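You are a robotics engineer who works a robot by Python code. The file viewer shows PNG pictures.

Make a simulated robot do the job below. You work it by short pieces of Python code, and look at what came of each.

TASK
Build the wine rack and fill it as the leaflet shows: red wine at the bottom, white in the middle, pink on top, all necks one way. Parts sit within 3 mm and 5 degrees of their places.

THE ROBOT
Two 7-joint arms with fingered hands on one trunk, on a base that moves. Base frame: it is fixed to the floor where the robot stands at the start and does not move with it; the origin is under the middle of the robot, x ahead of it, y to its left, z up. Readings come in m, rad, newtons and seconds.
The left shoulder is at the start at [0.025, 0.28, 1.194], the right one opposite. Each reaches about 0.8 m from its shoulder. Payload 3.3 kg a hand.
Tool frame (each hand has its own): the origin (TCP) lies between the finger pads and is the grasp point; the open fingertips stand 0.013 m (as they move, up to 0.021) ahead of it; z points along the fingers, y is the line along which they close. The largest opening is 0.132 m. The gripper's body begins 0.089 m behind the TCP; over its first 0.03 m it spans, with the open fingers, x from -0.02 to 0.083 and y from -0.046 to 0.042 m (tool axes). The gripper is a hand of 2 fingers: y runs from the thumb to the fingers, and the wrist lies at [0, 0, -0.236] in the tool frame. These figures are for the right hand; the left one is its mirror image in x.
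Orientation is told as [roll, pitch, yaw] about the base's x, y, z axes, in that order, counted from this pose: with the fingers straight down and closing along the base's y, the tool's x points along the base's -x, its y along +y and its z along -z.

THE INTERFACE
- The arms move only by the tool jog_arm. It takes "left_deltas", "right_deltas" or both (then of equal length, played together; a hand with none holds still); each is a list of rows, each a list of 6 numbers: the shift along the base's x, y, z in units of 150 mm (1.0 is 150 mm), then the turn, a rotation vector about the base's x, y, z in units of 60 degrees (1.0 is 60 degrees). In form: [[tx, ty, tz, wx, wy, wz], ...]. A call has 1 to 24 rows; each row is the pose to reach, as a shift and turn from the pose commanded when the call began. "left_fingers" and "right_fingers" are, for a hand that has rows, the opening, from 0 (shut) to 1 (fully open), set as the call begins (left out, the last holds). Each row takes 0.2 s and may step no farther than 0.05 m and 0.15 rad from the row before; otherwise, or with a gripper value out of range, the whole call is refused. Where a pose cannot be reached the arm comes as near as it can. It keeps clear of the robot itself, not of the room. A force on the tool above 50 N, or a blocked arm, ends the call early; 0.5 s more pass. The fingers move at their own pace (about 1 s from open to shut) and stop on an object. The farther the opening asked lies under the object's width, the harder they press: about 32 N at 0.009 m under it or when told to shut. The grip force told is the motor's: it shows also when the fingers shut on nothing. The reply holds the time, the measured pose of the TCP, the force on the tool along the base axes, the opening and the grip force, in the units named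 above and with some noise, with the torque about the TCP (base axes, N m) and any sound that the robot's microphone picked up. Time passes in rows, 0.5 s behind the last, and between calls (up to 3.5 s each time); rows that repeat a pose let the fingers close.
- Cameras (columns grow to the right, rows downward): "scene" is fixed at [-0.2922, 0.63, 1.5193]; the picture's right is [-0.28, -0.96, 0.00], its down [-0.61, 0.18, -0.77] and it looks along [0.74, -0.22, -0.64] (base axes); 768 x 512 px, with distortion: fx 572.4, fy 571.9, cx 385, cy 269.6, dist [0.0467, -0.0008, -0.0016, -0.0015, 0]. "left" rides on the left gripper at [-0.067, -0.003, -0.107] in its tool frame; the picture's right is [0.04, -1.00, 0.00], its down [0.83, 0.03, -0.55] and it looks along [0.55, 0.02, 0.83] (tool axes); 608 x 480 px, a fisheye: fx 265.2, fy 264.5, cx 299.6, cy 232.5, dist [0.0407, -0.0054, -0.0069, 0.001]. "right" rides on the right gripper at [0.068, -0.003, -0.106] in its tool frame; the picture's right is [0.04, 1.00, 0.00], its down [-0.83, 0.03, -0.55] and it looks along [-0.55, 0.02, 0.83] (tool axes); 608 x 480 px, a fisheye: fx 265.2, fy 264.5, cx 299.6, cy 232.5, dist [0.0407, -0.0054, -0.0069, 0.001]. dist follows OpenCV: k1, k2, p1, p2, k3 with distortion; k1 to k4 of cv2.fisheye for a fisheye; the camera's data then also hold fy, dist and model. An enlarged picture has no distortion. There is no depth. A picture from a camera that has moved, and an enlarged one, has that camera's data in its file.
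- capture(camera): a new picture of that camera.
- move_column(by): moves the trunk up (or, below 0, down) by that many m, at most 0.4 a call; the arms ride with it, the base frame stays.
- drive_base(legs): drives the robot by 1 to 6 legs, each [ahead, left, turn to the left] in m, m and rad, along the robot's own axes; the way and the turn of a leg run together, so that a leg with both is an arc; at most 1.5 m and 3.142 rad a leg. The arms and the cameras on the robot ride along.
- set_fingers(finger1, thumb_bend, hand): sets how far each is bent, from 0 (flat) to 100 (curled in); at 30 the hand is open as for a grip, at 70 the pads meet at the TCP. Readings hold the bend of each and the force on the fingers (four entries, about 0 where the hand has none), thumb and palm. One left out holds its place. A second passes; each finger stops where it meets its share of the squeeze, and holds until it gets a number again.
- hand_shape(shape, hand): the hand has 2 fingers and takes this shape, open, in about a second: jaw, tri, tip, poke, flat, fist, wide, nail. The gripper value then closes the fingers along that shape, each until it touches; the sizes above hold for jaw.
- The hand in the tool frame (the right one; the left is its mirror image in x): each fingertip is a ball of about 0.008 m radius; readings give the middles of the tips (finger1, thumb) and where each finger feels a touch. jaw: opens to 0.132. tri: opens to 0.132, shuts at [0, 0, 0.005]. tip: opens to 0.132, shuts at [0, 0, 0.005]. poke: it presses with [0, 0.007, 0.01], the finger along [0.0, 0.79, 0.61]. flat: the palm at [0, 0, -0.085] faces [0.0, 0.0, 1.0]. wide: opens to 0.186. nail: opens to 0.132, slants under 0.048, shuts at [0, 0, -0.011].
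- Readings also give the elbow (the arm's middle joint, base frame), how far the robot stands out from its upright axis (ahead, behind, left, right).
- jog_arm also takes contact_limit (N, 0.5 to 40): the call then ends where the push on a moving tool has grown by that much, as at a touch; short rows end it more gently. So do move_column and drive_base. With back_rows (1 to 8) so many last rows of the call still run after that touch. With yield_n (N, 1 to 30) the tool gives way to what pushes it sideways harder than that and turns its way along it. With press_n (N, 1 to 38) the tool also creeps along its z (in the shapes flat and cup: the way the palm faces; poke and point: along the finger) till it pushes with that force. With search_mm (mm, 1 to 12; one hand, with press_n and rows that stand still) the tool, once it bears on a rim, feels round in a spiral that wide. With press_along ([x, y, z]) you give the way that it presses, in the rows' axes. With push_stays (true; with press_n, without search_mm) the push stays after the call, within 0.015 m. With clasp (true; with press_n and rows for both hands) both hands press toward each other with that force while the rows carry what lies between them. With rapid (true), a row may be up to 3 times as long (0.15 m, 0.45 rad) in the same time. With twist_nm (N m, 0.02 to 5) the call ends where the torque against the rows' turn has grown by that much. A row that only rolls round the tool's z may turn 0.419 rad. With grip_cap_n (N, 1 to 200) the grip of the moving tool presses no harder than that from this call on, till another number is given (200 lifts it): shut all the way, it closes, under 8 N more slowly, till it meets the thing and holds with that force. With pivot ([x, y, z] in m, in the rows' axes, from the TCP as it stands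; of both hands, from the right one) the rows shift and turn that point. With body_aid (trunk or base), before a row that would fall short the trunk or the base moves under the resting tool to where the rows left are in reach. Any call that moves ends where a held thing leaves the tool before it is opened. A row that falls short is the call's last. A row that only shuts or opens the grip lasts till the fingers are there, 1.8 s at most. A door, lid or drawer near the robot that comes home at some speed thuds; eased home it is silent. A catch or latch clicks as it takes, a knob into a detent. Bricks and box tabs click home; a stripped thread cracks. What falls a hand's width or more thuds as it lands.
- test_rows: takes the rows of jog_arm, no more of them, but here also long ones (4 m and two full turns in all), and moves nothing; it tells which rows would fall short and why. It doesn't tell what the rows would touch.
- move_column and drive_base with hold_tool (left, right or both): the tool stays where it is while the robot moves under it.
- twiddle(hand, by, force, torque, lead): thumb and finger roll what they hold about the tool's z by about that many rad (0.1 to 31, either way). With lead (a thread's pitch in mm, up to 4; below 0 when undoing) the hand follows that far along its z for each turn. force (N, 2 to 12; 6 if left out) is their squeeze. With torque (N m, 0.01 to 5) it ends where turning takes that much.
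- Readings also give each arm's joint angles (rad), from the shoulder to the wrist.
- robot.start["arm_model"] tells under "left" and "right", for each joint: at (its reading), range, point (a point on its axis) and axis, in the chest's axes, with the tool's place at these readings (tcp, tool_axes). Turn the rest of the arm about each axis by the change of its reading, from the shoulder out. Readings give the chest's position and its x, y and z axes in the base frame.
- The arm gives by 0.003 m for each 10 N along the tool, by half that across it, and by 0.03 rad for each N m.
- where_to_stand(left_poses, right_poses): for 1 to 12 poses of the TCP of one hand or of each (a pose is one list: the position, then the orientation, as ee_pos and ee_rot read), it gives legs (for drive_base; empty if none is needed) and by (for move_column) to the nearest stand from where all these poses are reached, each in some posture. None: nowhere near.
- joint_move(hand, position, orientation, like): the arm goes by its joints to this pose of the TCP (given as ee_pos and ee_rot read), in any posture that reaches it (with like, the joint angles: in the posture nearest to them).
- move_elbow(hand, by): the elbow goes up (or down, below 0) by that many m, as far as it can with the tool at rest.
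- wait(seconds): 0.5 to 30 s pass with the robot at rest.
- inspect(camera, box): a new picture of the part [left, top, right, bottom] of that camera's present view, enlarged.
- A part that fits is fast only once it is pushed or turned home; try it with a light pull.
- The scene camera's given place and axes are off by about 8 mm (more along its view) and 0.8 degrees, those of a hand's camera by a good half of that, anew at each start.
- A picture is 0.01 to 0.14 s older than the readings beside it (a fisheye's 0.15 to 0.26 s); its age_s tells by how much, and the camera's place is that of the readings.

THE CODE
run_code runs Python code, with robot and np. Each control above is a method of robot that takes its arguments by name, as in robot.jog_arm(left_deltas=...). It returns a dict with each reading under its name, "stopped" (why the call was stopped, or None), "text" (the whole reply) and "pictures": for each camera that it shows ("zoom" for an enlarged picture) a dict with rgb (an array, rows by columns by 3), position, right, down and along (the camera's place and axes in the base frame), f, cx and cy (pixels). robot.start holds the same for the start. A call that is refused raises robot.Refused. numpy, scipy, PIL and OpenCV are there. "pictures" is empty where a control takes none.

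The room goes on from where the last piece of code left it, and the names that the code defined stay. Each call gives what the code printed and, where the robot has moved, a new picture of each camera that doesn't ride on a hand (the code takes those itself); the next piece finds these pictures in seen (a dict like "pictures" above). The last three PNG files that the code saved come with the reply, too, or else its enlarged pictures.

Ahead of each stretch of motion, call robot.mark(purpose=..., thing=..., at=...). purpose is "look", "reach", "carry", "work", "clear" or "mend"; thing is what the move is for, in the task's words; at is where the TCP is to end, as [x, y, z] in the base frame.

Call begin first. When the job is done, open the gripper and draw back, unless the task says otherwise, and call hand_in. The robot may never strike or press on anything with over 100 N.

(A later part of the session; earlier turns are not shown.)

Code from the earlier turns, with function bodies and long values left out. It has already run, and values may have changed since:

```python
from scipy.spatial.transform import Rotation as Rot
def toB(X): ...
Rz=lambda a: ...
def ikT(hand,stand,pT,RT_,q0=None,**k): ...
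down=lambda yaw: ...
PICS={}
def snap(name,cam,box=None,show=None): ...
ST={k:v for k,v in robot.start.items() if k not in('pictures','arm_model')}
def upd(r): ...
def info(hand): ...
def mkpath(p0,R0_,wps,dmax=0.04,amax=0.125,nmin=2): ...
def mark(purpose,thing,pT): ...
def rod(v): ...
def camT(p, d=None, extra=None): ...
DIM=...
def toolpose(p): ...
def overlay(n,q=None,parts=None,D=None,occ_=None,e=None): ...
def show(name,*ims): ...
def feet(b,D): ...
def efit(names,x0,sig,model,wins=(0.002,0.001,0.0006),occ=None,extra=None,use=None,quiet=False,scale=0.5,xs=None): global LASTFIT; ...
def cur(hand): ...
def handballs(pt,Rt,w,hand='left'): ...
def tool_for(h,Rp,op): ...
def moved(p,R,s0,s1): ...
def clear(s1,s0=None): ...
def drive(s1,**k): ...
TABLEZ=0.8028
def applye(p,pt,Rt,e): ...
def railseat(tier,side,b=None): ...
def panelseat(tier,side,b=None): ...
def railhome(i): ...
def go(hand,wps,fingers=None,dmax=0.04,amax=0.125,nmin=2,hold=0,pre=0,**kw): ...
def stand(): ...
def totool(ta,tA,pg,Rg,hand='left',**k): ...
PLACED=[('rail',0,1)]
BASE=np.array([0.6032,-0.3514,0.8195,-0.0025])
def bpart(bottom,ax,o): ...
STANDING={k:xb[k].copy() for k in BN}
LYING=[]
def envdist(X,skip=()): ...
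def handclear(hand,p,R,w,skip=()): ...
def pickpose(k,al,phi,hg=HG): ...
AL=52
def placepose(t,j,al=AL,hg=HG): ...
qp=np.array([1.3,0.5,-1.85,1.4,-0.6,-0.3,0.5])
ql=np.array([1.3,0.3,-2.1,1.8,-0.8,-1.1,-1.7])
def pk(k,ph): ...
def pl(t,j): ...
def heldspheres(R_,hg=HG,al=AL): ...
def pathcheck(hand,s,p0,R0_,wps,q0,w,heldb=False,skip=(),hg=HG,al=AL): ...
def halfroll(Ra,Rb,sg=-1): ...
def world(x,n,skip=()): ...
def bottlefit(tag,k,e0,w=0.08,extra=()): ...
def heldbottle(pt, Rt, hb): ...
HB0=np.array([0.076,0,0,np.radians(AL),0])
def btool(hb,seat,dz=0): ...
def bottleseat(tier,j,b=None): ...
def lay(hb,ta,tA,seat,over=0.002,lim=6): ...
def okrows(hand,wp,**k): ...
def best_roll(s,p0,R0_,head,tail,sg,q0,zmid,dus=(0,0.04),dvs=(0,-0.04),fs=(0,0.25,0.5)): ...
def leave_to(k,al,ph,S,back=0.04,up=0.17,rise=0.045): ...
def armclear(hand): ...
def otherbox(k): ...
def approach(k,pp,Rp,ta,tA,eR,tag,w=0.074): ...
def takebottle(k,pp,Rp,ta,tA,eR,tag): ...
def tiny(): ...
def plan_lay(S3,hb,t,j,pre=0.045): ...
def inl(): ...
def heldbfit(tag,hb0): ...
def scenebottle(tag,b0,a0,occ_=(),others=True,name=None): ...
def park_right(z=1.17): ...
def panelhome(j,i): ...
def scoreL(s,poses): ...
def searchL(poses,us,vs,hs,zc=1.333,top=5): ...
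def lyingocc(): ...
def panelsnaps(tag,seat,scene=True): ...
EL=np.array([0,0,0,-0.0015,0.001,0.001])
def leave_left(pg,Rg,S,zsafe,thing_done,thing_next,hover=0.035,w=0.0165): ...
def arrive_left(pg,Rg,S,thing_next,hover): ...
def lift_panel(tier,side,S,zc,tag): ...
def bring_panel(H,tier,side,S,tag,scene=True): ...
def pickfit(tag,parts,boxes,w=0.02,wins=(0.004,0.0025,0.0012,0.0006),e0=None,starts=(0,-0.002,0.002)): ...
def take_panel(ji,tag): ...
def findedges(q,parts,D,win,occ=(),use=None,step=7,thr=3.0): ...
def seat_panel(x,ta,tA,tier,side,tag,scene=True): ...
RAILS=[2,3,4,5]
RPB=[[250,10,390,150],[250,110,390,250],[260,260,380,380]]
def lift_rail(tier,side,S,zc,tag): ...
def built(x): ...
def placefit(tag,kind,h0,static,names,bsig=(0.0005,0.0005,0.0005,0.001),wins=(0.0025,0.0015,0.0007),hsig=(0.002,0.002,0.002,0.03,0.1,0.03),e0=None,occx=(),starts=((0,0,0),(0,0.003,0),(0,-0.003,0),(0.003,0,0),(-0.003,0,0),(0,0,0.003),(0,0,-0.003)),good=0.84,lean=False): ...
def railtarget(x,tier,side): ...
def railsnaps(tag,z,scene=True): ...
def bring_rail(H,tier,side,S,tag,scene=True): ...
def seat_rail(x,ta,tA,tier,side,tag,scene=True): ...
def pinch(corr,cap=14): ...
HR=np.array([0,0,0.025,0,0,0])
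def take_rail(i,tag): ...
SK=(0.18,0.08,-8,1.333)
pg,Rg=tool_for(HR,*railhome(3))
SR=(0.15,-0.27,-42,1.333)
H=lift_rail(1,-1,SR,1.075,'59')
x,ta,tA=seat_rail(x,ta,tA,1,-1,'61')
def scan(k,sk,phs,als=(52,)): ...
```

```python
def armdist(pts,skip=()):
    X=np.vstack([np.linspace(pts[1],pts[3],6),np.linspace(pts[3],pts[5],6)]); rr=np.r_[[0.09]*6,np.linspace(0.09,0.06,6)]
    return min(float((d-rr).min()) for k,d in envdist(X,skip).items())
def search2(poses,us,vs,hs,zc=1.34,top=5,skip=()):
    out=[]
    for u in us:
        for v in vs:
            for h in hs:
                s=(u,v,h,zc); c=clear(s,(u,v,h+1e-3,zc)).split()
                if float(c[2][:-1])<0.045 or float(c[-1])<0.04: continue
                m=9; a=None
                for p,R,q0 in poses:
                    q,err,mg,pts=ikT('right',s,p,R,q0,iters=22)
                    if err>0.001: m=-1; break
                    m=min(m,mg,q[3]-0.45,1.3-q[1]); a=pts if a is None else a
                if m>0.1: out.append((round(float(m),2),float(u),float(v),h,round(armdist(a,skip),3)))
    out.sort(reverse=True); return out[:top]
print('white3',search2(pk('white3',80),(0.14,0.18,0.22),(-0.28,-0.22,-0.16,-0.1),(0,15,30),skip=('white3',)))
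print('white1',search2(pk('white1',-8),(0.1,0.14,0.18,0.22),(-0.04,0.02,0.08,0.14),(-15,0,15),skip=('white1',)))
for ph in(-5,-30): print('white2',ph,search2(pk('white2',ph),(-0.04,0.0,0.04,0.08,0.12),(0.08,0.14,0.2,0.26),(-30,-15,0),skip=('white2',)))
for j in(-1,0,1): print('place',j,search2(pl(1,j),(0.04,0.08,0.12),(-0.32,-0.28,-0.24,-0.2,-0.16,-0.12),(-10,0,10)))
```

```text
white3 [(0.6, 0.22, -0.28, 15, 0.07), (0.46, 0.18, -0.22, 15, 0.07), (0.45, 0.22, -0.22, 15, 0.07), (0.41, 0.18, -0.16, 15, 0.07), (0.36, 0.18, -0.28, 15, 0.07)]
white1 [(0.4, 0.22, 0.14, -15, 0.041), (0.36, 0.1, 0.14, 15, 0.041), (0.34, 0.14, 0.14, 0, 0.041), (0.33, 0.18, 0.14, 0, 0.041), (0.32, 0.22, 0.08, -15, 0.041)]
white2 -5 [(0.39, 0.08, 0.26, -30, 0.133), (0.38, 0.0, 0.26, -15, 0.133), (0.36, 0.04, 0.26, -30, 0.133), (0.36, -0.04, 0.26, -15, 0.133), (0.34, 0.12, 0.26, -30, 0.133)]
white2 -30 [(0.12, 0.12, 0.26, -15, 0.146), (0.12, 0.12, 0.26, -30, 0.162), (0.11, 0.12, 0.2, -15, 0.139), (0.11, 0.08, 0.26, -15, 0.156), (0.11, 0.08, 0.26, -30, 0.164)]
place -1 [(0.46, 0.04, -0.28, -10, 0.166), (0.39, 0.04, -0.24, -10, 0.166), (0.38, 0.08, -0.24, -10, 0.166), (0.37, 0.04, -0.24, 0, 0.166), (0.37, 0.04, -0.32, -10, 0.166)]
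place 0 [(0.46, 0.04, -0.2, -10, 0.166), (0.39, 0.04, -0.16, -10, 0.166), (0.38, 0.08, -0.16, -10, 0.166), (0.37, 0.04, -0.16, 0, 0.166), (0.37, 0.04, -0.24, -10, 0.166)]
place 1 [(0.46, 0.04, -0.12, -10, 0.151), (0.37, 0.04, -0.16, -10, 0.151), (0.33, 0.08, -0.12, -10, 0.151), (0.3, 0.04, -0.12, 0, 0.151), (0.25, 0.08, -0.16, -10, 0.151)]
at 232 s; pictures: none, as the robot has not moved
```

```python
def park_left(thing,z=1.14):
    p,R=cur('left'); s=stand(); park=np.array([s[0],s[1],0])+Rz(s[2])@[0.33,0.28,z]
    wp=[(p+[0,0,0.035],None),(p+[0.005,0,0.08],None),(park,down(s[2]+105))]; okrows('left',wp); mark('clear',thing,park)
    go('left',wp,fingers=0.019/0.132,pre=1,dmax=0.04)
park_left('rail')
snap('S62_r','scene',[520,100,610,180]); snap('S62_l','scene',[450,135,540,225]); snap('S62_0','scene',[440,95,620,240],'c.png')
pp,Rp=pickpose('white3',AL,80)
mark('reach','white wine bottle',pp)
drive((0.2,-0.25,15)); p,R=cur('right'); print(p)
hd=np.array([np.cos(np.radians(80)),np.sin(np.radians(80)),0])
wp=[(pp-hd*0.04+[0,0,0.17],Rp)]
q=pathcheck('right',stand(),p,R,wp+[(pp-hd*0.012+[0,0,0.11],None),(pp+[0,0,0.045],None),(pp,None)],ST['right_joint angles'],0.074,skip=('white3',))
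okrows('right',wp+[(pp,None)])
go('right',wp,fingers=0.07/0.132)
ER=np.array([0,0,0,-0.002,0.004,0.002])
eR,ta,tA=bottlefit('63','white3',ER,w=0.07); print('inliers',inl())
show('a.png',overlay('R63_1'),overlay('R63_2'))
```

```text
left t 234.5 T [ 0.5817 -0.2906  1.141 ] rpy [ 0.19  0.08 63.29] w 0.0204 grip 0.0 F [ 0.8 -0.1  0.1] M [0.02 0.06 0.01] stopped: None
   q [2.278, 0.688, -2.098, 2.128, -1.246, 0.424, 0.065] elbow [ 0.6  -0.08  1.49] stand (0.1483, -0.2764, -42.1, 1.3413)
leg clearance 0.043, column to table edge 0.095
drove to (0.1995, -0.2464, 14.51, 1.3421) t 237.6 None
[ 0.682  -0.374   1.1674]
err 0.000 mg 0.28 j2max 0.94 q [ 1.17  0.51 -1.73  0.97 -0.53  0.31 -0.62] {'hand': (0.027, 'lying0+1', 11), 'arm': (0.07, 'rail6', 11), 'held': (9,)}
right t 240.1 T [ 0.7414 -0.3331  1.0512] rpy [ -0.07 -38.03  79.85] w 0.0692 grip 0.1 F [-0.2 -0.1  0.5] M [ 0.03  0.01 -0.04] stopped: None
   q [1.628, 0.819, -1.868, 1.524, -0.689, 0.302, -0.326] elbow [ 0.55 -0.65  1.35] stand (0.1995, -0.2464, 14.39, 1.3418)
R63_1 230/238 0.39 | R63_2 141/149 0.67
e [-0.002   0.0012  0.0055 -0.0016  0.0058  0.0025] bottle moved [0.0007 0.0004]
inliers 0.7235142118863049
at 240 s; pictures: scene, c.png, a.png
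```

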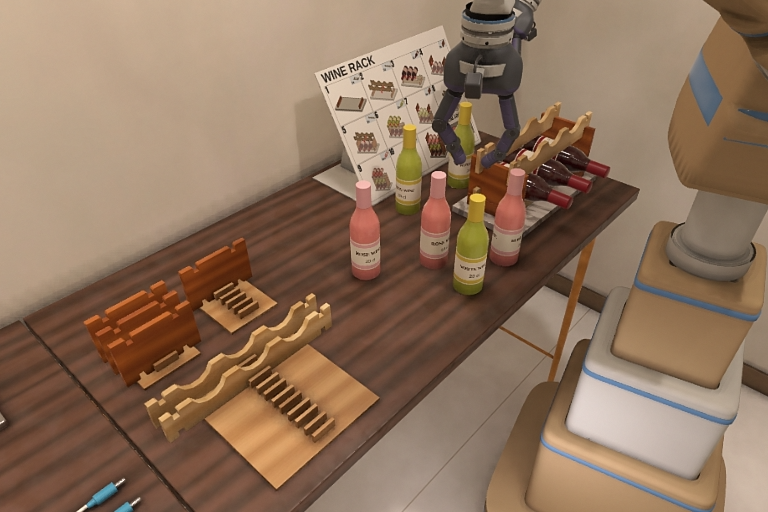

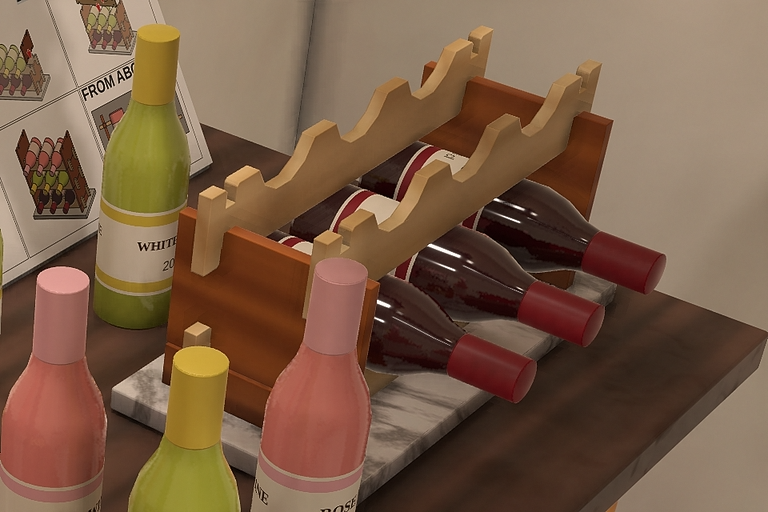

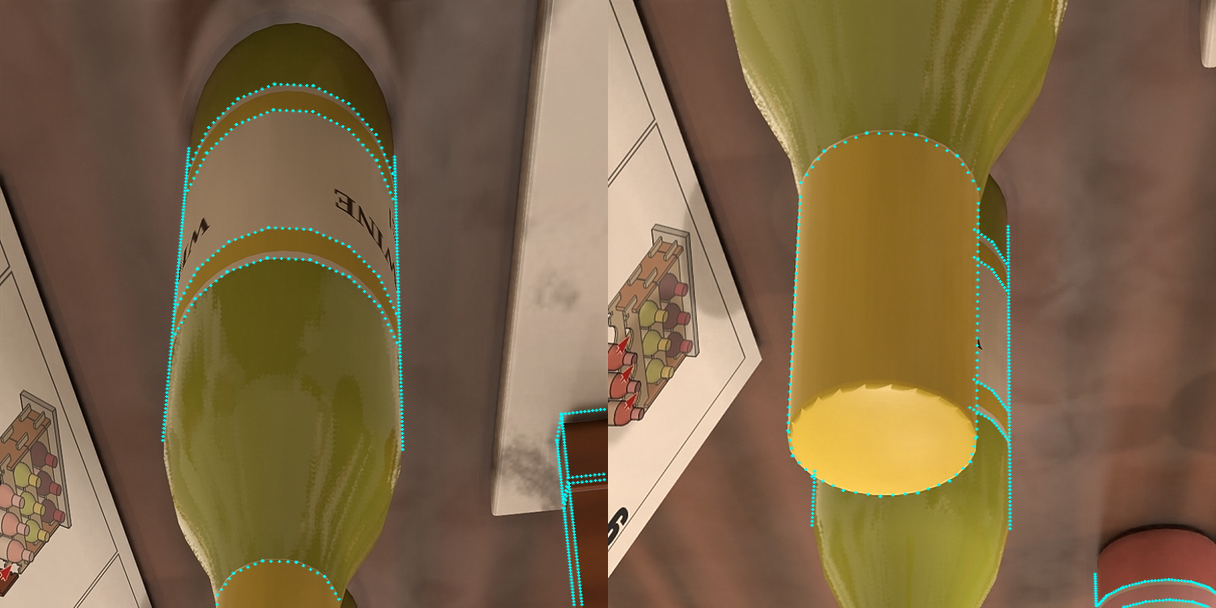

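```python
def shearfit(names,tiers):
    def model(x,n):
        P=feet(BASE,DIM)
        for k,t,s in PLACED:
            R,o=(railseat if k=='rail' else panelseat)(t,s); d=x['d%d'%t] if t>0 else np.zeros(3)
            if k=='rail': o=o+d
            else:
                d2=x.get('d%d'%(t+1),d); R=rod([-(d2[1]-d[1])/0.064,0,0])@R; o=o+d*[1,1,0]+[0,-(d2[1]-d[1])*0.18,0]
            P.append((k,R,o))
        o=camT(PICS[n])['position']
        return P+[bpart(np.r_[p,TABLEZ],[0,0,1],o) for p in STANDING.values()]+[bpart(*bottleseat(t,j),o) for t,j in LYING],DIM
    x0={'d%d'%t:np.zeros(3) for t in tiers}
    x,sd=efit(names,x0,{k:[0.001,0.003,0.0005] for k in x0},model,wins=(0.002,0.001,0.0007),use=range(2+len(PLACED)))
    print({k:(x[k]*1000).round(1) for k in x0},{k:(sd[k]*1000).round(1) for k in x0}); return x
shearfit(['S62_r','S62_l','S62_0'],[1])
eR,ta,tA=approach('white3',pp,Rp,ta,tA,eR,'64')
eR=takebottle('white3',pp,Rp,ta,tA,eR,'65')
pq,Rq=placepose(1,-1); mark('carry','white wine bottle',pq)
p,R=cur('right')
wp=[(p+[0,0,0.1],None),(p+[0,0,0.19],None),(p+[0,-0.04,0.23],None)]
okrows('right',wp); go('right',wp,dmax=0.03)
hb=heldbfit('66',HB0)
S3=(0.07,-0.26,-5,1.342)
wp,pq2=plan_lay(S3,hb,1,-1)
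show('a.png',overlay('R66_1'),overlay('R66_3'))
```

```text
S62_r 535/543 0.78 | S62_l 411/425 0.62 | S62_0 531/546 0.54
{'d1': array([-0.3, -0. , -0.2])} {'d1': array([0.1, 0.1, 0.1])}
right t 241.9 T [ 0.7499 -0.2986  0.9254] rpy [  0.04 -38.06  79.84] w 0.0725 grip 0.0 F [-0.5 -0.6  0.1] M [0.02 0.03 0.03] stopped: None
   q [1.342, 0.585, -1.936, 1.18, -0.443, 0.305, -0.421] elbow [ 0.57 -0.59  1.27] stand (0.1995, -0.2464, 14.39, 1.3409)
R64_1 221/223 0.42 | R64_2 190/190 0.34
e [-0.0012  0.0017  0.0041 -0.0013  0.0051  0.0024] bottle moved [ 0.0009 -0.0007]
off mm [  1.4   0.4 -46.4] arm (0.104, 'rail6')
right t 243.0 T [ 0.7515 -0.2976  0.8779] rpy [  0.02 -38.04  79.92] w 0.0725 grip 0.0 F [ 0.8 -1.  -0.4] M [-0.    0.01  0.  ] stopped: None
   q [1.225, 0.49, -1.946, 0.972, -0.37, 0.374, -0.473] elbow [ 0.56 -0.56  1.24] stand (0.1995, -0.2464, 14.39, 1.3409)
R65_1 220/223 0.25 | R65_2 14/14 0.32
e [-0.0011  0.0015  0.0018 -0.0011  0.0046  0.0061] bottle moved [ 0.0007 -0.0003]
off mm [-0.8  0.4 -2.6] [0.0, 0.0, 0.0, 0.0, 0.1, 0.1]
right t 245.3 T [ 0.7522 -0.2985  0.8774] rpy [  0.11 -37.84  79.72] w 0.0489 grip 32.3 F [-0.8  0.7  1.3] M [-0.    0.01  0.02] stopped: None
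   q [1.227, 0.494, -1.946, 0.979, -0.37, 0.37, -0.473] elbow [ 0.56 -0.56  1.24] stand (0.1995, -0.2464, 14.39, 1.3409)
   >> right_touch: [[-0.0007, 0.0287, 0.0055], [0.0001, -0.0254, 0.0042]]
   fingers [30.3, 0.0, 0.1, 0.1, 30.3, 0.0] [[-0.0006, 0.0339, 0.0046], [0.0, -0.0308, 0.0037]]
right t 247.8 T [ 0.7528 -0.3397  1.1099] rpy [ -0.12 -38.02  79.78] w 0.0486 grip 31.5 F [-0.3  0.7 -3.6] M [-0.02  0.   -0.02] stopped: None
   q [1.745, 0.826, -1.826, 1.506, -0.815, 0.382, -0.309] elbow [ 0.54 -0.65  1.38] stand (0.1995, -0.2464, 14.39, 1.345)
   >> right_touch: [[0.0001, 0.0293, 0.0051], [-0.0009, -0.0254, 0.0041]]
in hand (inliers 0.93): height 0.0746 off 0.0020 0.0019 angle 52.69 side 0.23
[ 0.5609 -0.5317  1.1069]
roll [(np.float64(0.52), 0, 0, 0), (np.float64(0.45), 0.25, 0, 0), (np.float64(0.51), 0, 0, -0.04)]
err 0.000 mg 0.48 j2max 0.83 q [ 1.48  0.32 -1.93  1.77 -0.84 -1.06 -2.03] {'hand': (0.045, 'rail7', 22), 'arm': (0.197, 'rail7', 22), 'held': (0.025, 'rail7', 22)}
leg clearance 0.074, column to table edge 0.096
at 248 s; pictures: scene, a.png
```

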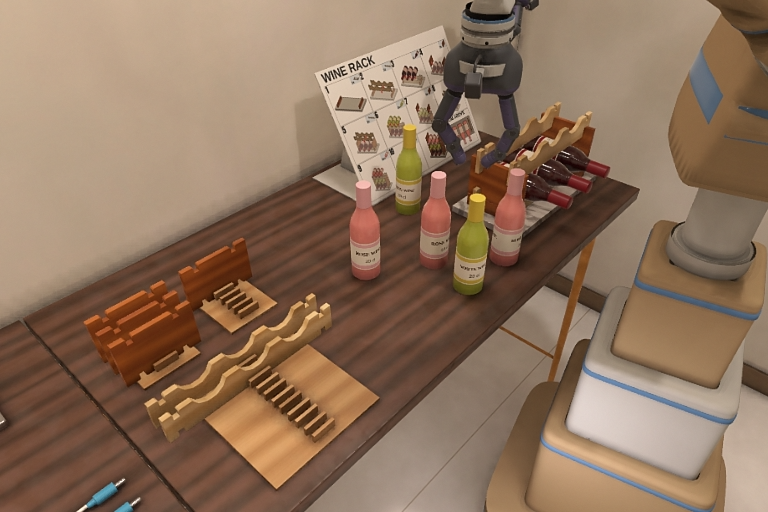

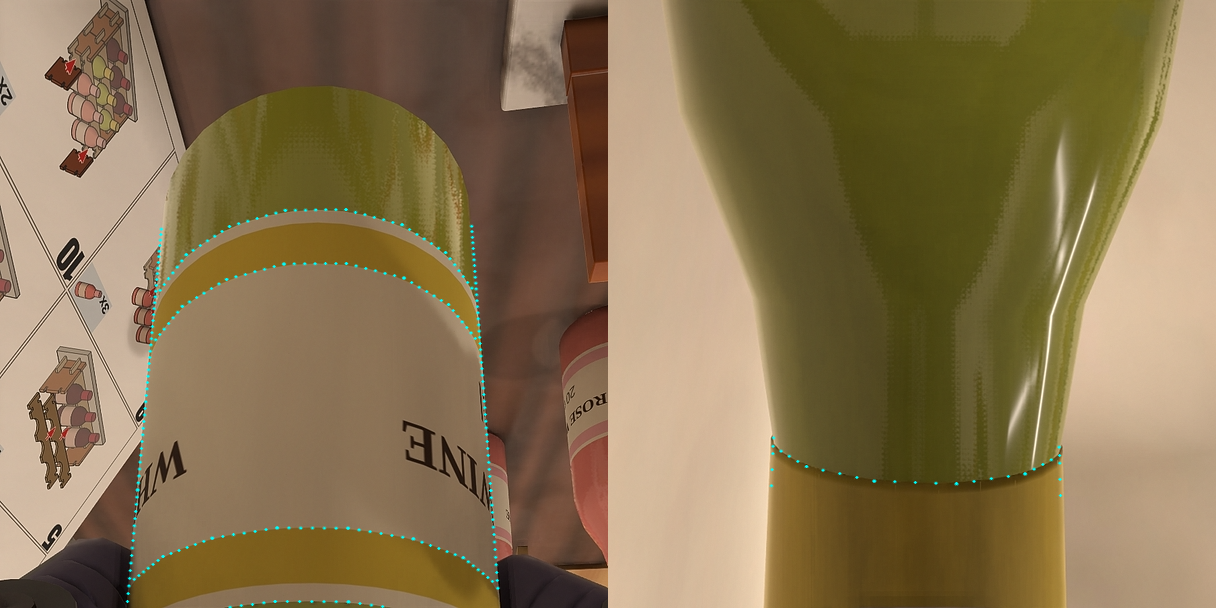

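```python
LB={-1:([90,140,250,300],[345,140,445,320],[30,150,130,290]),0:([100,140,250,300],[350,130,520,320]),1:([150,140,260,320],[350,130,500,300],[460,130,570,300])}
def layfit(tag,hb,seat,e0,boxes,wins=(0.003,0.0015,0.0007),starts=((0,0,0),(0,0.003,0),(0,-0.003,0),(0.003,0,0),(-0.003,0,0),(0,0,0.003))):
    names=[]
    for i,b in enumerate(boxes): n='R%s_r%d'%(tag,i+1); snap(n,'right',b); names.append(n)
    key='eR'+tag; pl=PICS[names[0]]; pt,Rt=toolpose(pl)
    def model(x,n):
        a,A=applye(pl,pt,Rt,x[key]); return world(x,n)+[bpart(*heldbottle(a,A,hb),camT(pl,None,x[key])['position'])],DIM
    nb=len(built(dict(b=BASE))); best=None; log=[]
    for s in starts:
        es=(e0 if best is None else best[1])+np.r_[0,0,0,s]
        x,sd=efit(names,{key:e0},{key:[0.004]*6},model,wins=wins,occ=lambda n:handballs(*applye(pl,pt,Rt,es),0.062),use=range(nb),xs={key:es},quiet=True); sc=inl(); log.append(round(float(sc),2))
        if best is None or sc>best[0]: best=(sc,x[key],LASTFIT)
    globals()['LASTFIT']=best[2]; e=best[1]
    ta,tA=applye(pl,pt,Rt,e); b,a=heldbottle(ta,tA,hb); c=b+a*0.06; cs=seat[0]+seat[1]*0.06
    print('inliers',log,'e',e,'offset mm',((cs-c)*1000).round(1),'axis deg',np.degrees(np.cross(a,seat[1])).round(2)); return e,ta,tA
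def bring_bottle(S3,hb,t,j,tag,pre=0.036):
    drive(S3); wp,pq2=plan_lay(stand(),hb,t,j,pre)
    okrows('right',wp+[(pq2,None)]); go('right',wp,dmax=0.03,amax=0.13)
    hb=heldbfit(tag,hb); eR,ta,tA=layfit(tag,hb,bottleseat(t,j),ER,LB[j])
    show('a.png',overlay('R%s_r1'%tag),overlay('R%s_r2'%tag))
    scenebottle(tag,*heldbottle(ta,tA,hb),handballs(ta,tA,0.05)+handballs(*cur('left'),0.02))
    return hb,eR,ta,tA
hb,eR,ta,tA=bring_bottle(S3,hb,1,-1,'67')
```

```text
leg clearance 0.074, column to table edge 0.096
drove to (0.0692, -0.2571, -4.57, 1.3411) t 249.8 None
[ 0.5621 -0.5264  1.1107]
roll [(np.float64(0.49), 0, 0, 0), (np.float64(0.43), 0.25, 0, 0), (np.float64(0.51), 0, 0, -0.04)]
err 0.000 mg 0.51 j2max 0.83 q [ 1.46  0.34 -1.94  1.76 -0.78 -1.07 -2.07] {'hand': (0.037, 'rail7', 21), 'arm': (0.19, 'rail7', 21), 'held': (0.016, 'rail7', 21)}
leg clearance 0.157, column to table edge 0.240
right t 255.2 T [ 0.5845 -0.4286  1.0075] rpy [  0.03  52.57 179.69] w 0.0491 grip 31.8 F [ 0.2 -1.  -3.5] M [0.01 0.04 0.02] stopped: None
   q [1.634, 0.187, -2.201, 1.77, -0.812, -0.972, -1.751] elbow [ 0.35 -0.6   1.34] stand (0.0694, -0.2571, -4.57, 1.3378)
   >> right_touch: [[-0.0002, 0.0298, 0.0046], [-0.0001, -0.0263, 0.0049]]
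in hand (inliers 0.96): height 0.0747 off 0.0017 0.0020 angle 52.79 side 0.40
inliers [0.76, 0.76, 0.74, 0.75, 0.74, 0.76] e [-0.0026  0.003   0.0009 -0.001   0.0035  0.0012] offset mm [  0.2  -3.8 -36.4] axis deg [-0.   -0.39 -0.26]
scene sees it off by mm [-0.9  0.   0. ] inliers 0.88
at 255 s; pictures: scene, a.png
```

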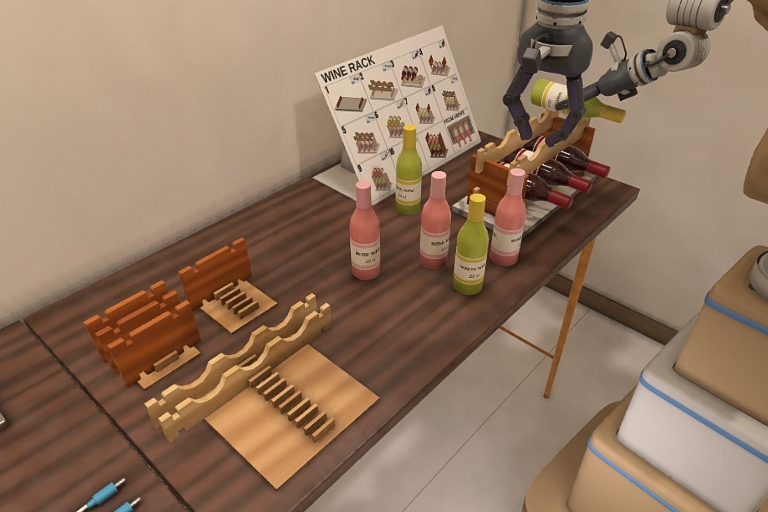

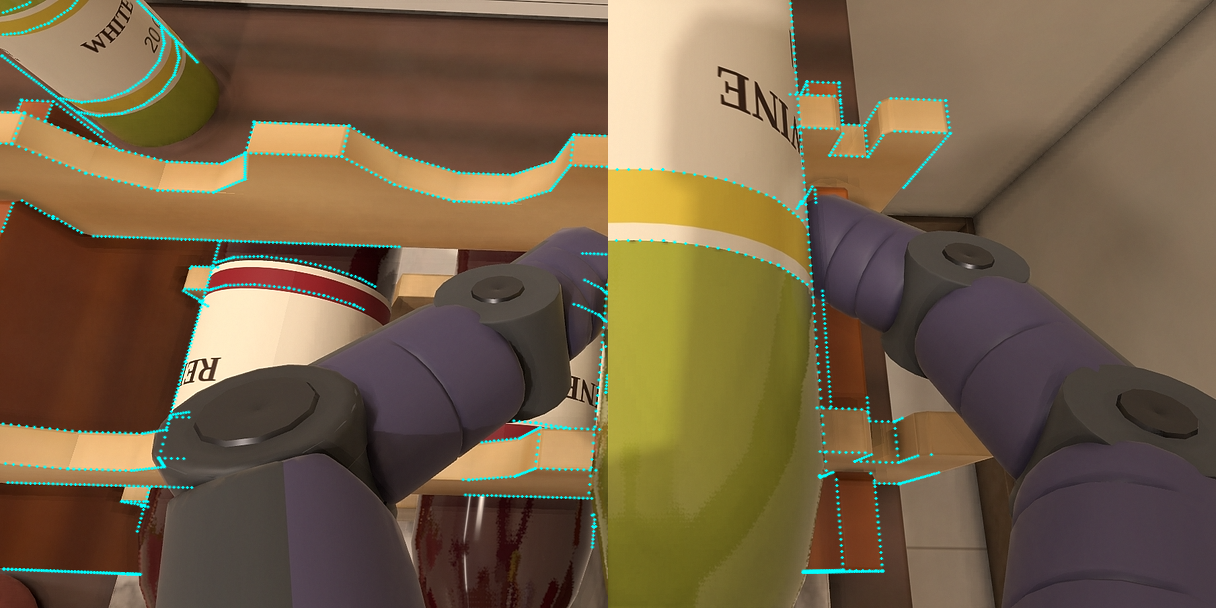

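```python
def lay_check(hb,eR,ta,tA,t,j,tag,bias=0.0012):
    lay(hb,ta-[bias,0,0],tA,bottleseat(t,j),over=0.002,lim=5)
    hb=heldbfit(tag,hb); bx=[[b[0]-15,b[1]-20,b[2]+10,b[3]] for b in LB[j]]
    eR,ta,tA=layfit(tag,hb,bottleseat(t,j),eR,bx,starts=((0,0,0),(0,0.002,0),(0,-0.002,0)))
    d=scenebottle(tag,*bottleseat(t,j),handballs(ta,tA,0.05)+handballs(*cur('left'),0.02))
    snap('R%s_0'%tag,'right',show='a.png'); return hb,eR,ta,tA
hb,eR,ta,tA=lay_check(hb,eR,ta,tA,1,-1,'68')
```

```text
right t 257.9 T [ 0.5852 -0.4341  0.9699] rpy [ -0.3   52.94 179.06] w 0.0491 grip 31.9 F [-0.3  1.  -1.9] M [-0.03 -0.02 -0.01] stopped: stopped in row 9 (right hand): the force on the tool changed by as much as was asked; the commanded pose now lies on the row's line, as far along as the tool got
   q [1.538, 0.185, -2.265, 1.681, -0.618, -1.011, -1.892] elbow [ 0.35 -0.6   1.32] stand (0.0694, -0.2571, -4.57, 1.3412)
   >> right_touch: [[0.0001, 0.0293, 0.005], [-0.0004, -0.0259, 0.0043]]
left above seat mm: -1.1 [30.7, 0.0, 0.1, 0.1, 31.2, 0.0]
in hand (inliers 0.94): height 0.0746 off 0.0018 0.0020 angle 52.66 side 0.46
inliers [0.7, 0.7, 0.7] e [-0.0023  0.003  -0.002  -0.0004  0.0054  0.0015] offset mm [-1.1  0.2  0.5] axis deg [0.   0.12 0.21]
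scene sees it off by mm [ 0.1 -0.  -0.2] inliers 0.71
at 258 s; pictures: scene, a.png
```

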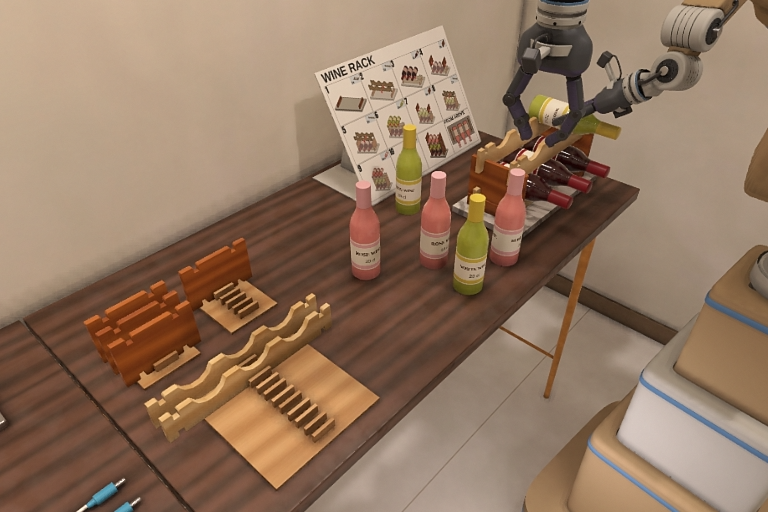

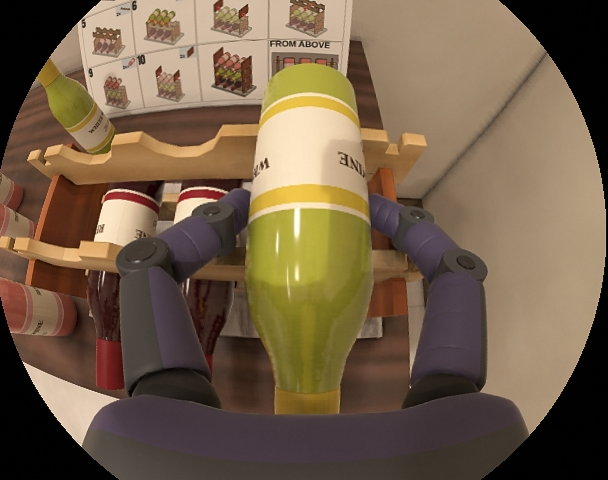

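```python
LYING.append((1,-1))
S2=(0.2,0.11,-10,1.341)
pp,Rp,wp=leave_to('white1',AL,-8,S2,up=0.19)
okrows('right',wp)
mark('clear','white wine bottle',wp[-1][0])
go('right',wp,fingers=0.061/0.132,pre=1,dmax=0.03,amax=0.135)
mark('reach','white wine bottle',pp)
drive(S2); info('right')
eR,ta,tA=bottlefit('69','white1',ER,w=0.06); print('inliers',inl())
show('a.png',overlay('R69_1'),overlay('R69_2'))
```

```text
roll [(np.float64(0.15), 0, 0, 0), (np.float64(0.16), 0.25, 0, 0), (np.float64(0.2), 0.25, 0, -0.04)]
err 0.000 mg 0.23 j2max 0.35 q [ 1.69  0.28 -1.79  1.55 -1.14 -0.53  1.18] {'hand': (0.02, 'lying1-1', 0), 'arm': (0.128, 'lying1-1', 0), 'held': (9,)}
err 0.000 mg 0.19 j2max 0.27 q [ 1.52  0.24 -1.38  1.27 -1.28 -0.65  0.82] {'hand': (0.045, 'rail6', 7), 'arm': (0.041, 'pink2', 7), 'held': (9,)}
leg clearance 0.157, column to table edge 0.101 [ 0.6139 -0.4398  1.0714]
Traceback (most recent call last):
  File "code109", line 5, in <module>
    okrows('right',wp)
    ~~~~~~^^^^^^^^^^^^
  File "code71", line 6, in okrows
    if 'every row' not in t: raise Exception('not in reach: '+t)
                             ^^^^^^^^^^^^^^^^^^^^^^^^^^^^^^^^^^^
Exception: not in reach: right hand would fall short: row 24 (row 24: joint 3, 7 at its end (1 is at the shoulder); short by 0.003 m and 1.798 rad; another posture of the arm reaches the last pose; with body_aid the robot looks for a place from which the rows are in reach)
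right fingertips at the last pose, as now bent (base frame): [[0.738, -0.038, 1.068], [0.767, -0.095, 1.069]]
at 258 s; pictures: scene
```

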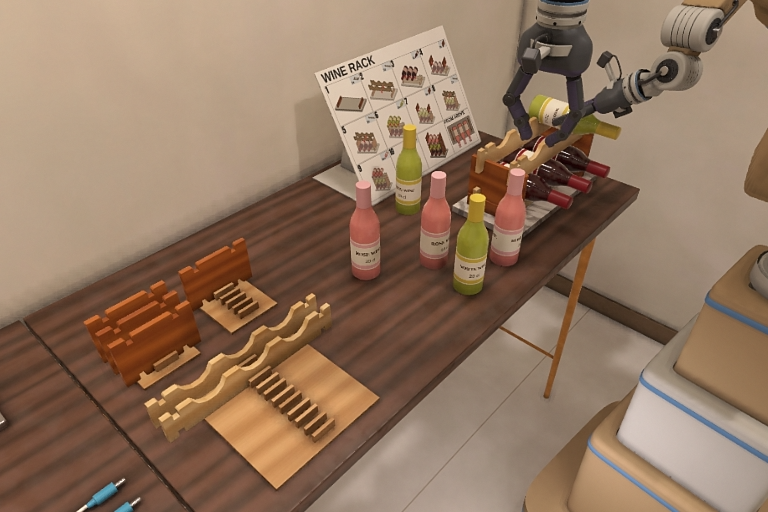

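```python
def rows(p0,R0_,path):
    out=[]; prev=np.zeros(3)
    for p,R in path:
        v=Rot.from_matrix(R@R0_.T).as_rotvec(); n=np.linalg.norm(v)
        if n>1e-6:
            v2=v*(1-2*np.pi/n)
            if np.linalg.norm(v2-prev)<np.linalg.norm(v-prev): v=v2
        prev=v; out.append([float(a) for a in np.r_[toB(p-p0)/0.15,toB(v)/np.radians(60)]])
    return out
okrows('right',wp)
mark('clear','white wine bottle',wp[-1][0])
go('right',wp,fingers=0.061/0.132,pre=1,dmax=0.03,amax=0.135)
mark('reach','white wine bottle',pp)
drive(S2); info('right')
eR,ta,tA=bottlefit('69','white1',ER,w=0.06); print('inliers',inl())
show('a.png',overlay('R69_1'),overlay('R69_2'))
```

```text
right t 264.6 T [ 0.6129 -0.4384  1.0707] rpy [ -0.36 -37.92  -2.4 ] w 0.0609 grip 0.1 F [-0.2 -0.3  1.3] M [-0.04 -0.01  0.  ] stopped: None
   q [1.48, 0.286, -1.492, 1.494, -1.302, -0.698, 1.042] elbow [ 0.35 -0.62  1.32] stand (0.0694, -0.2571, -4.57, 1.3456)
leg clearance 0.157, column to table edge 0.101
drove to (0.1979, 0.1038, -9.79, 1.3452) t 267.4 None
right t 267.4 T [ 0.7252 -0.1173  1.0721] rpy [ -0.32 -37.77  -7.57] w 0.0609 grip 0.0 F [-0.1  0.1  0.1] M [-0.04 -0.02  0.03] stopped: None
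   q [1.48, 0.286, -1.491, 1.496, -1.304, -0.696, 1.042] elbow [ 0.44 -0.28  1.32] stand (0.1979, 0.1038, -9.79, 1.3452)
R69_1 198/198 0.37 | R69_2 74/74 0.37
e [ 0.0018  0.     -0.0006 -0.0023  0.0014  0.0013] bottle moved [0.0001 0.0003]
inliers 0.8786764705882353
at 267 s; pictures: scene, a.png
```

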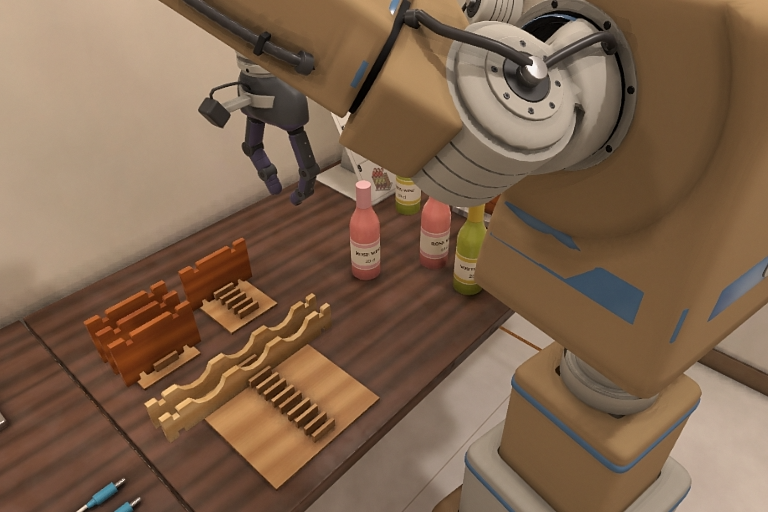

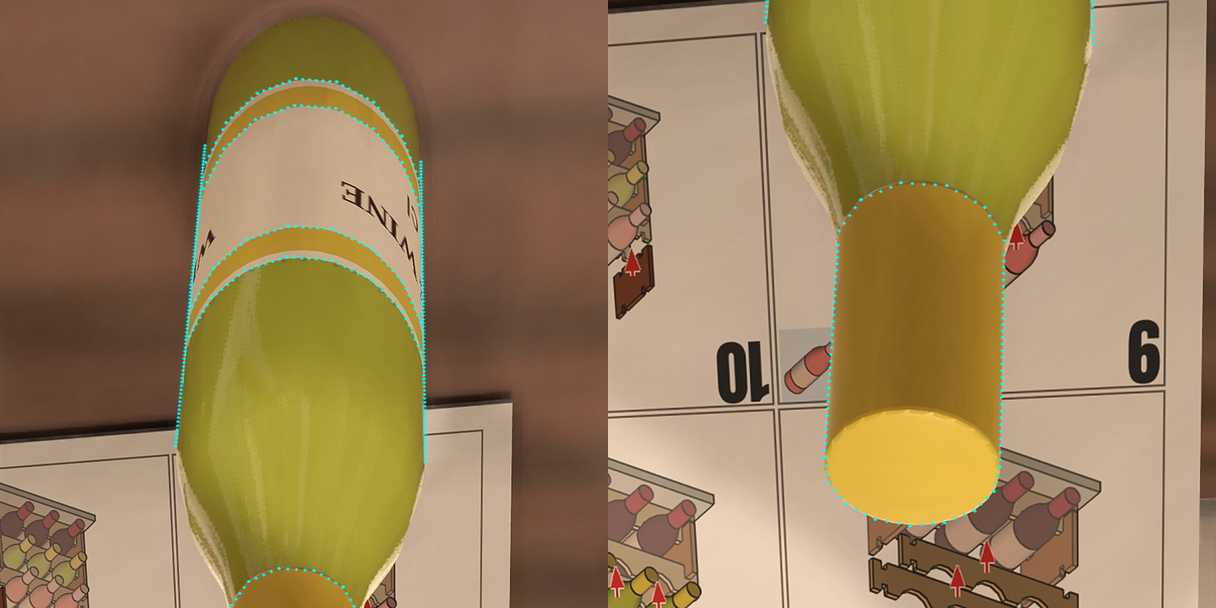

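```python
def lift_bottle(thing,t,j,tag,back=(0,0),up=0.235):
    mark('carry',thing,placepose(t,j)[0]); p,R=cur('right')
    wp=[(p+[0,0,0.1],None),(p+[0,0,0.19],None),(p+[back[0],back[1],up],None)]
    okrows('right',wp); go('right',wp,dmax=0.03); return heldbfit(tag,HB0)
eR,ta,tA=approach('white1',pp,Rp,ta,tA,eR,'70')
eR=takebottle('white1',pp,Rp,ta,tA,eR,'71')
hb=lift_bottle('white wine bottle',1,0,'72',back=(-0.02,-0.02))
S3=(0.06,-0.18,-8,1.344)
wp,_=plan_lay(S3,hb,1,0,0.036)
hb,eR,ta,tA=bring_bottle(S3,hb,1,0,'73')
```

```text
right t 269.3 T [ 0.7671 -0.1294  0.9241] rpy [ -0.33 -37.85  -7.33] w 0.0724 grip 0.1 F [0.2 0.5 0.1] M [-0.01 -0.03 -0.01] stopped: None
   q [1.227, 0.182, -1.696, 1.014, -0.667, -0.618, 0.552] elbow [ 0.44 -0.24  1.25] stand (0.1978, 0.1036, -9.79, 1.3449)
R70_1 176/177 0.28 | R70_2 65/65 0.28
e [-0.0001  0.0042 -0.0008 -0.0031  0.0008  0.0042] bottle moved [0.0001 0.0002]
off mm [  1.1  -1.  -46.5] arm (0.076, 'pink2')
right t 270.4 T [ 0.7659 -0.1321  0.8761] rpy [  0.02 -38.59  -8.22] w 0.0724 grip 0.0 F [ 0.2  0.6 -0.6] M [-0.01 -0.01  0.03] stopped: None
   q [1.127, 0.108, -1.758, 0.819, -0.49, -0.55, 0.463] elbow [ 0.43 -0.22  1.22] stand (0.1978, 0.1036, -9.79, 1.3449)
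R71_1 168/168 0.23 | R71_2 5/5 0.38
e [ 0.0004  0.0008 -0.0006 -0.0018  0.0034  0.0068] bottle moved [-0.0001 -0.0001]
off mm [ 0.8 -1.1 -1.5] [0.1, 0.1, 0.1, 0.0, 0.0, 0.1]
right t 272.7 T [ 0.7667 -0.132   0.876 ] rpy [  0.02 -38.51  -8.32] w 0.0496 grip 31.9 F [ 0.3 -0.1 -0.2] M [0.   0.   0.05] stopped: None
   q [1.127, 0.108, -1.758, 0.824, -0.494, -0.553, 0.464] elbow [ 0.43 -0.22  1.22] stand (0.1978, 0.1036, -9.79, 1.3449)
   >> right_touch: [[-0.0004, 0.0281, 0.0046], [-0.0008, -0.0269, 0.0037]]
   fingers [29.2, 0.0, 0.1, 0.1, 29.7, 0.0] [[0.0005, 0.0331, 0.0041], [-0.0001, -0.0328, 0.0032]]
right t 275.2 T [ 0.744  -0.1532  1.1123] rpy [  0.08 -38.66  -8.34] w 0.0493 grip 32.3 F [ 0.6  0.5 -3.5] M [-0.03  0.02  0.  ] stopped: None
   q [1.546, 0.353, -1.447, 1.45, -1.302, -0.62, 0.941] elbow [ 0.44 -0.29  1.35] stand (0.1978, 0.1036, -9.79, 1.3488)
   >> right_touch: [[-0.0003, 0.0278, 0.0037], [0.0001, -0.0272, 0.0037]]
in hand (inliers 0.93): height 0.0729 off 0.0010 0.0011 angle 51.49 side 0.21
[ 0.614  -0.4196  1.1075]
roll [(np.float64(0.19), 0, 0, 0), (np.float64(0.19), 0.25, 0, 0), (np.float64(0.2), 0, 0.04, 0)]
err 0.000 mg 0.21 j2max 0.34 q [ 1.51  0.24 -1.99  1.63 -0.71 -0.95 -2.12] {'hand': (0.023, 'lying1-1', 27), 'arm': (0.141, 'lying1-1', 27), 'held': (0.002, 'lying1-1', 8)}
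leg clearance 0.203, column to table edge 0.103
leg clearance 0.203, column to table edge 0.103
drove to (0.0618, -0.1777, -8.01, 1.3489) t 277.5 None
[ 0.616  -0.4194  1.114 ]
roll [(np.float64(0.19), 0, 0, 0), (np.float64(0.19), 0.25, 0, 0), (np.float64(0.2), 0, 0.04, 0)]
err 0.000 mg 0.21 j2max 0.34 q [ 1.5   0.24 -2.01  1.64 -0.68 -0.95 -2.14] {'hand': (0.023, 'lying1-1', 27), 'arm': (0.141, 'lying1-1', 27), 'held': (0.008, 'lying1-1', 7)}
leg clearance 0.203, column to table edge 0.242
right t 284.6 T [ 0.5848 -0.3511  1.0081] rpy [ -0.02  51.44 179.28] w 0.0492 grip 32.5 F [-0.3 -0.3 -3.5] M [-0.01 -0.01  0.01] stopped: None
   q [1.595, 0.15, -2.187, 1.642, -0.684, -0.89, -1.927] elbow [ 0.33 -0.52  1.34] stand (0.062, -0.1773, -8.01, 1.3512)
   >> right_touch: [[0.0, 0.0281, 0.0046], [0.0001, -0.0271, 0.0045]]
in hand (inliers 0.93): height 0.0729 off 0.0008 0.0012 angle 50.60 side 0.24
inliers [0.63, 0.66, 0.63, 0.64, 0.63, 0.69] e [-0.006   0.0023  0.0001 -0.0004  0.0051  0.0026] offset mm [  1.2  -3.4 -37.8] axis deg [0.   0.71 0.3 ]
scene sees it off by mm [-1.4  0.1 -1.3] inliers 0.78
at 285 s; pictures: scene, a.png
```

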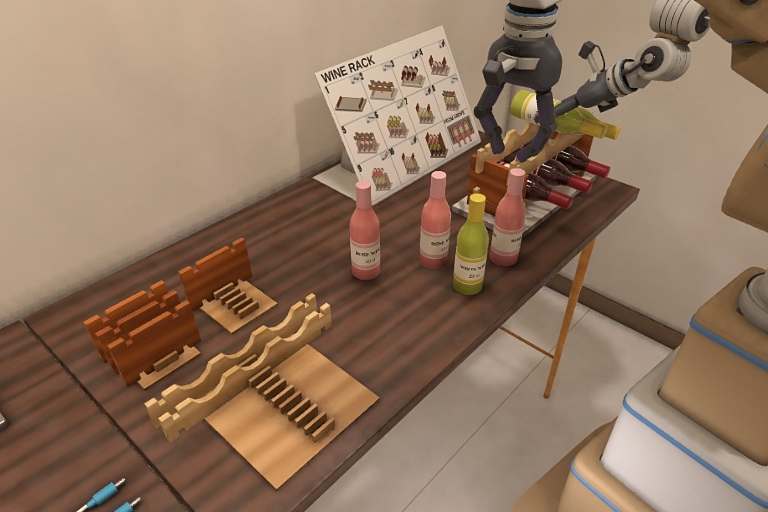

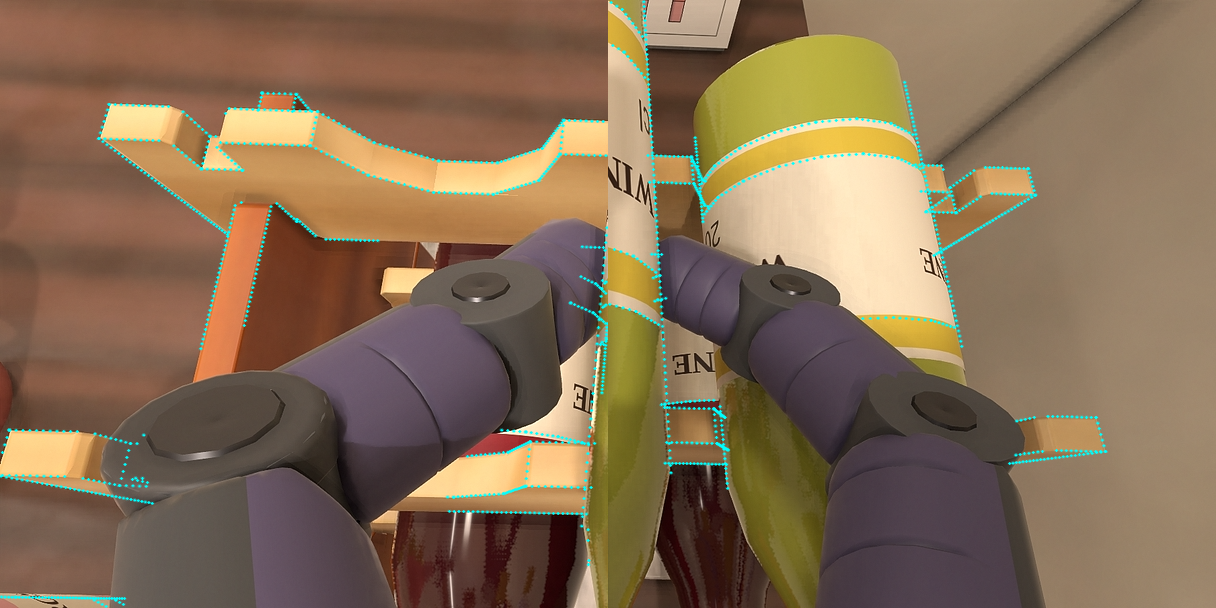

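```python
def heldclear(p0,R0_,wps,skipend=3):
    path=mkpath(p0,R0_,wps); c,rr=heldspheres(None); m=9
    for p,R in path[:len(path)-skipend]:
        m=min(m,min(float((d-rr).min()) for d in envdist(c@R.T+p).values()))
    return m
def plan_lay(S3,hb,t,j,pre=0.045):
    p,R=moved(*cur('right'),stand(),S3); pq2,Rq2=btool(hb,bottleseat(t,j)); zm=max(p[2]-0.04,pq2[2]+pre+0.06)
    tail=[(pq2+[0.012,0,pre+0.045],Rq2),(pq2+[0,0,pre],None)]
    for k in range(8):
        m=(p+tail[0][0])/2; m[2]=zm
        if heldclear(p,R,[(m,halfroll(R,Rq2))]+tail)>0.027: break
        zm+=0.012
    wp=best_roll(S3,p,R,[],tail,-1,ST['right_joint angles'],zm); hc=heldclear(p,R,wp); print(p,'zmid',zm,'held clearance',hc)
    if hc<0.02: raise Exception('too close')
    q=pathcheck('right',S3,p,R,wp,ST['right_joint angles'],0.05,True); return wp,pq2
hb,eR,ta,tA=lay_check(hb,eR,ta,tA,1,0,'74',bias=0.0013)
```

```text
right t 287.3 T [ 0.587  -0.3543  0.9733] rpy [ -0.44  51.04 179.5 ] w 0.0492 grip 31.9 F [ 0.4  1.7 -2.7] M [-0.07  0.03 -0.05] stopped: stopped in row 10 (right hand): the force on the tool changed by as much as was asked; the commanded pose now lies on the row's line, as far along as the tool got
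   q [1.511, 0.161, -2.232, 1.559, -0.513, -0.887, -2.07] elbow [ 0.32 -0.52  1.32] stand (0.062, -0.1773, -8.01, 1.3479)
   >> right_touch: [[-0.0003, 0.0276, 0.0038], [0.0004, -0.0267, 0.0042]]
left above seat mm: 2.8 [33.7, 0.0, 0.0, 0.0, 30.8, 0.0]
in hand (inliers 0.97): height 0.0729 off 0.0008 0.0011 angle 50.86 side 0.28
inliers [0.69, 0.69, 0.68] e [-0.0037  0.0031 -0.0013 -0.0003  0.0052 -0.0007] offset mm [-0.9 -0.7  0.6] axis deg [ 0.   0.  -0.2]
scene sees it off by mm [-0.4 -0.   0.5] inliers 0.85
at 287 s; pictures: scene, a.png
```

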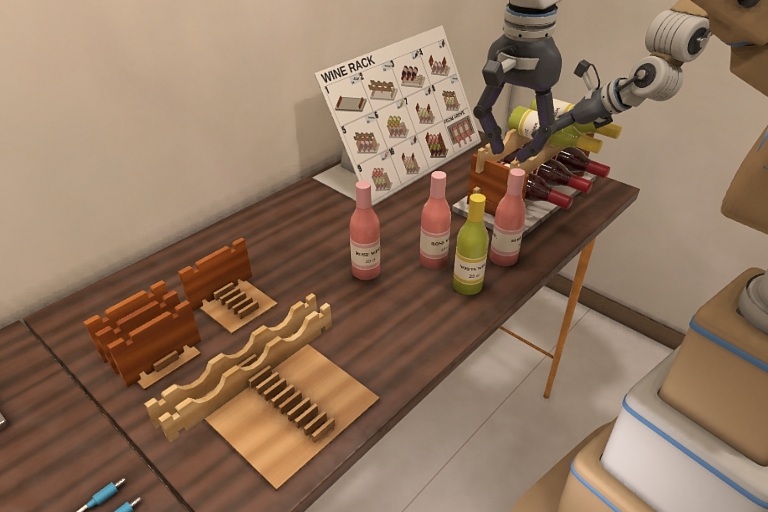

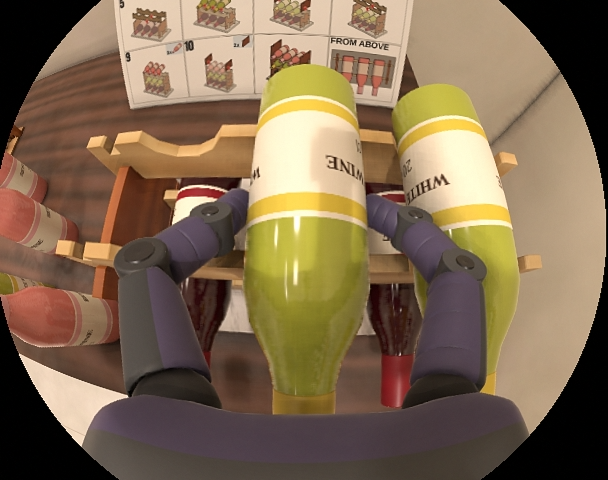

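```python
import inspect as _ins
print(stand(),cur('right'),cur('left'))
tiny()
```

```text
(0.062, -0.1773, -8.01, 1.3479) (array([ 0.587 , -0.3543,  0.9733]), array([[ 0.6288, -0.0027,  0.7776],
       [-0.0055, -1.    ,  0.001 ],
       [ 0.7776, -0.0049, -0.6288]])) (array([0.4324, 0.0526, 1.14  ]), array([[ 0.1204, -0.9927, -0.0059],
       [-0.9927, -0.1204,  0.0002],
       [-0.0009,  0.0058, -1.    ]]))
at 287 s; pictures: none, as the robot has not moved
```

```python
tiny()
```

```text
at 287 s; pictures: none, as the robot has not moved
```

```python
tiny()
```

```text
at 287 s; pictures: none, as the robot has not moved
```

```python
LYING.append((1,0)); print(LYING,STANDING)
scan('white2',(),range(-30,31,5))
print(search2(pk('white2',-5),np.arange(-0.04,0.13,0.04),np.arange(0.14,0.34,0.04),range(-35,1,5),zc=stand()[3],skip=('white2',),top=10))
print(search2(pl(1,1),np.arange(0.0,0.13,0.02),np.arange(-0.2,-0.04,0.02),range(-25,6,5),zc=stand()[3],top=10))
print(ST['right_joint angles'],qp,ql)
tiny()
```

```text
[(0, -1), (0, 0), (0, 1), (1, -1), (1, 0)] {'pink1': array([0.6823, 0.0887]), 'pink2': array([ 0.6074, -0.0238]), 'white2': array([ 0.5135, -0.0093]), 'pink3': array([ 0.5109, -0.1239])}
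white2 52 -30:0.041 pink3 | -25:0.039 pink3 | -20:0.037 pink3 | -15:0.035 pink3 | -10:0.034 pink3 | -5:0.033 pink3 | 0:0.031 pink3 | 5:0.028 pink3 | 10:0.025 pink3 | 15:0.023 pink3 | 20:0.020 pink3 | 25:0.018 pink3 | 30:0.017 pink3
[(0.47, 0.04, 0.30000000000000004, -25, 0.133), (0.47, 0.0, 0.30000000000000004, -20, 0.133), (0.47, -0.04, 0.30000000000000004, -10, 0.133), (0.46, 0.07999999999999999, 0.30000000000000004, -30, 0.133), (0.45, 0.12, 0.30000000000000004, -35, 0.133), (0.45, 0.0, 0.30000000000000004, -15, 0.133), (0.44, 0.07999999999999999, 0.30000000000000004, -35, 0.133), (0.44, 0.0, 0.26, -20, 0.133), (0.43, 0.04, 0.30000000000000004, -20, 0.133), (0.43, -0.04, 0.30000000000000004, -5, 0.133)]
[(0.47, 0.02, -0.14000000000000004, -5, 0.11), (0.46, 0.0, -0.14000000000000004, 0, 0.11), (0.46, 0.0, -0.14000000000000004, -5, 0.11), (0.46, 0.0, -0.16000000000000003, 0, 0.11), (0.44, 0.06, -0.12000000000000005, -10, 0.11), (0.44, 0.04, -0.12000000000000005, -5, 0.11), (0.44, 0.04, -0.12000000000000005, -10, 0.11), (0.44, 0.02, -0.12000000000000005, 0, 0.11), (0.44, 0.02, -0.12000000000000005, -10, 0.11), (0.44, 0.02, -0.16000000000000003, -5, 0.11)]
[1.511, 0.161, -2.232, 1.559, -0.513, -0.887, -2.07] [ 1.3   0.5  -1.85  1.4  -0.6  -0.3   0.5 ] [ 1.3  0.3 -2.1  1.8 -0.8 -1.1 -1.7]
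at 287 s; pictures: none, as the robot has not moved
```

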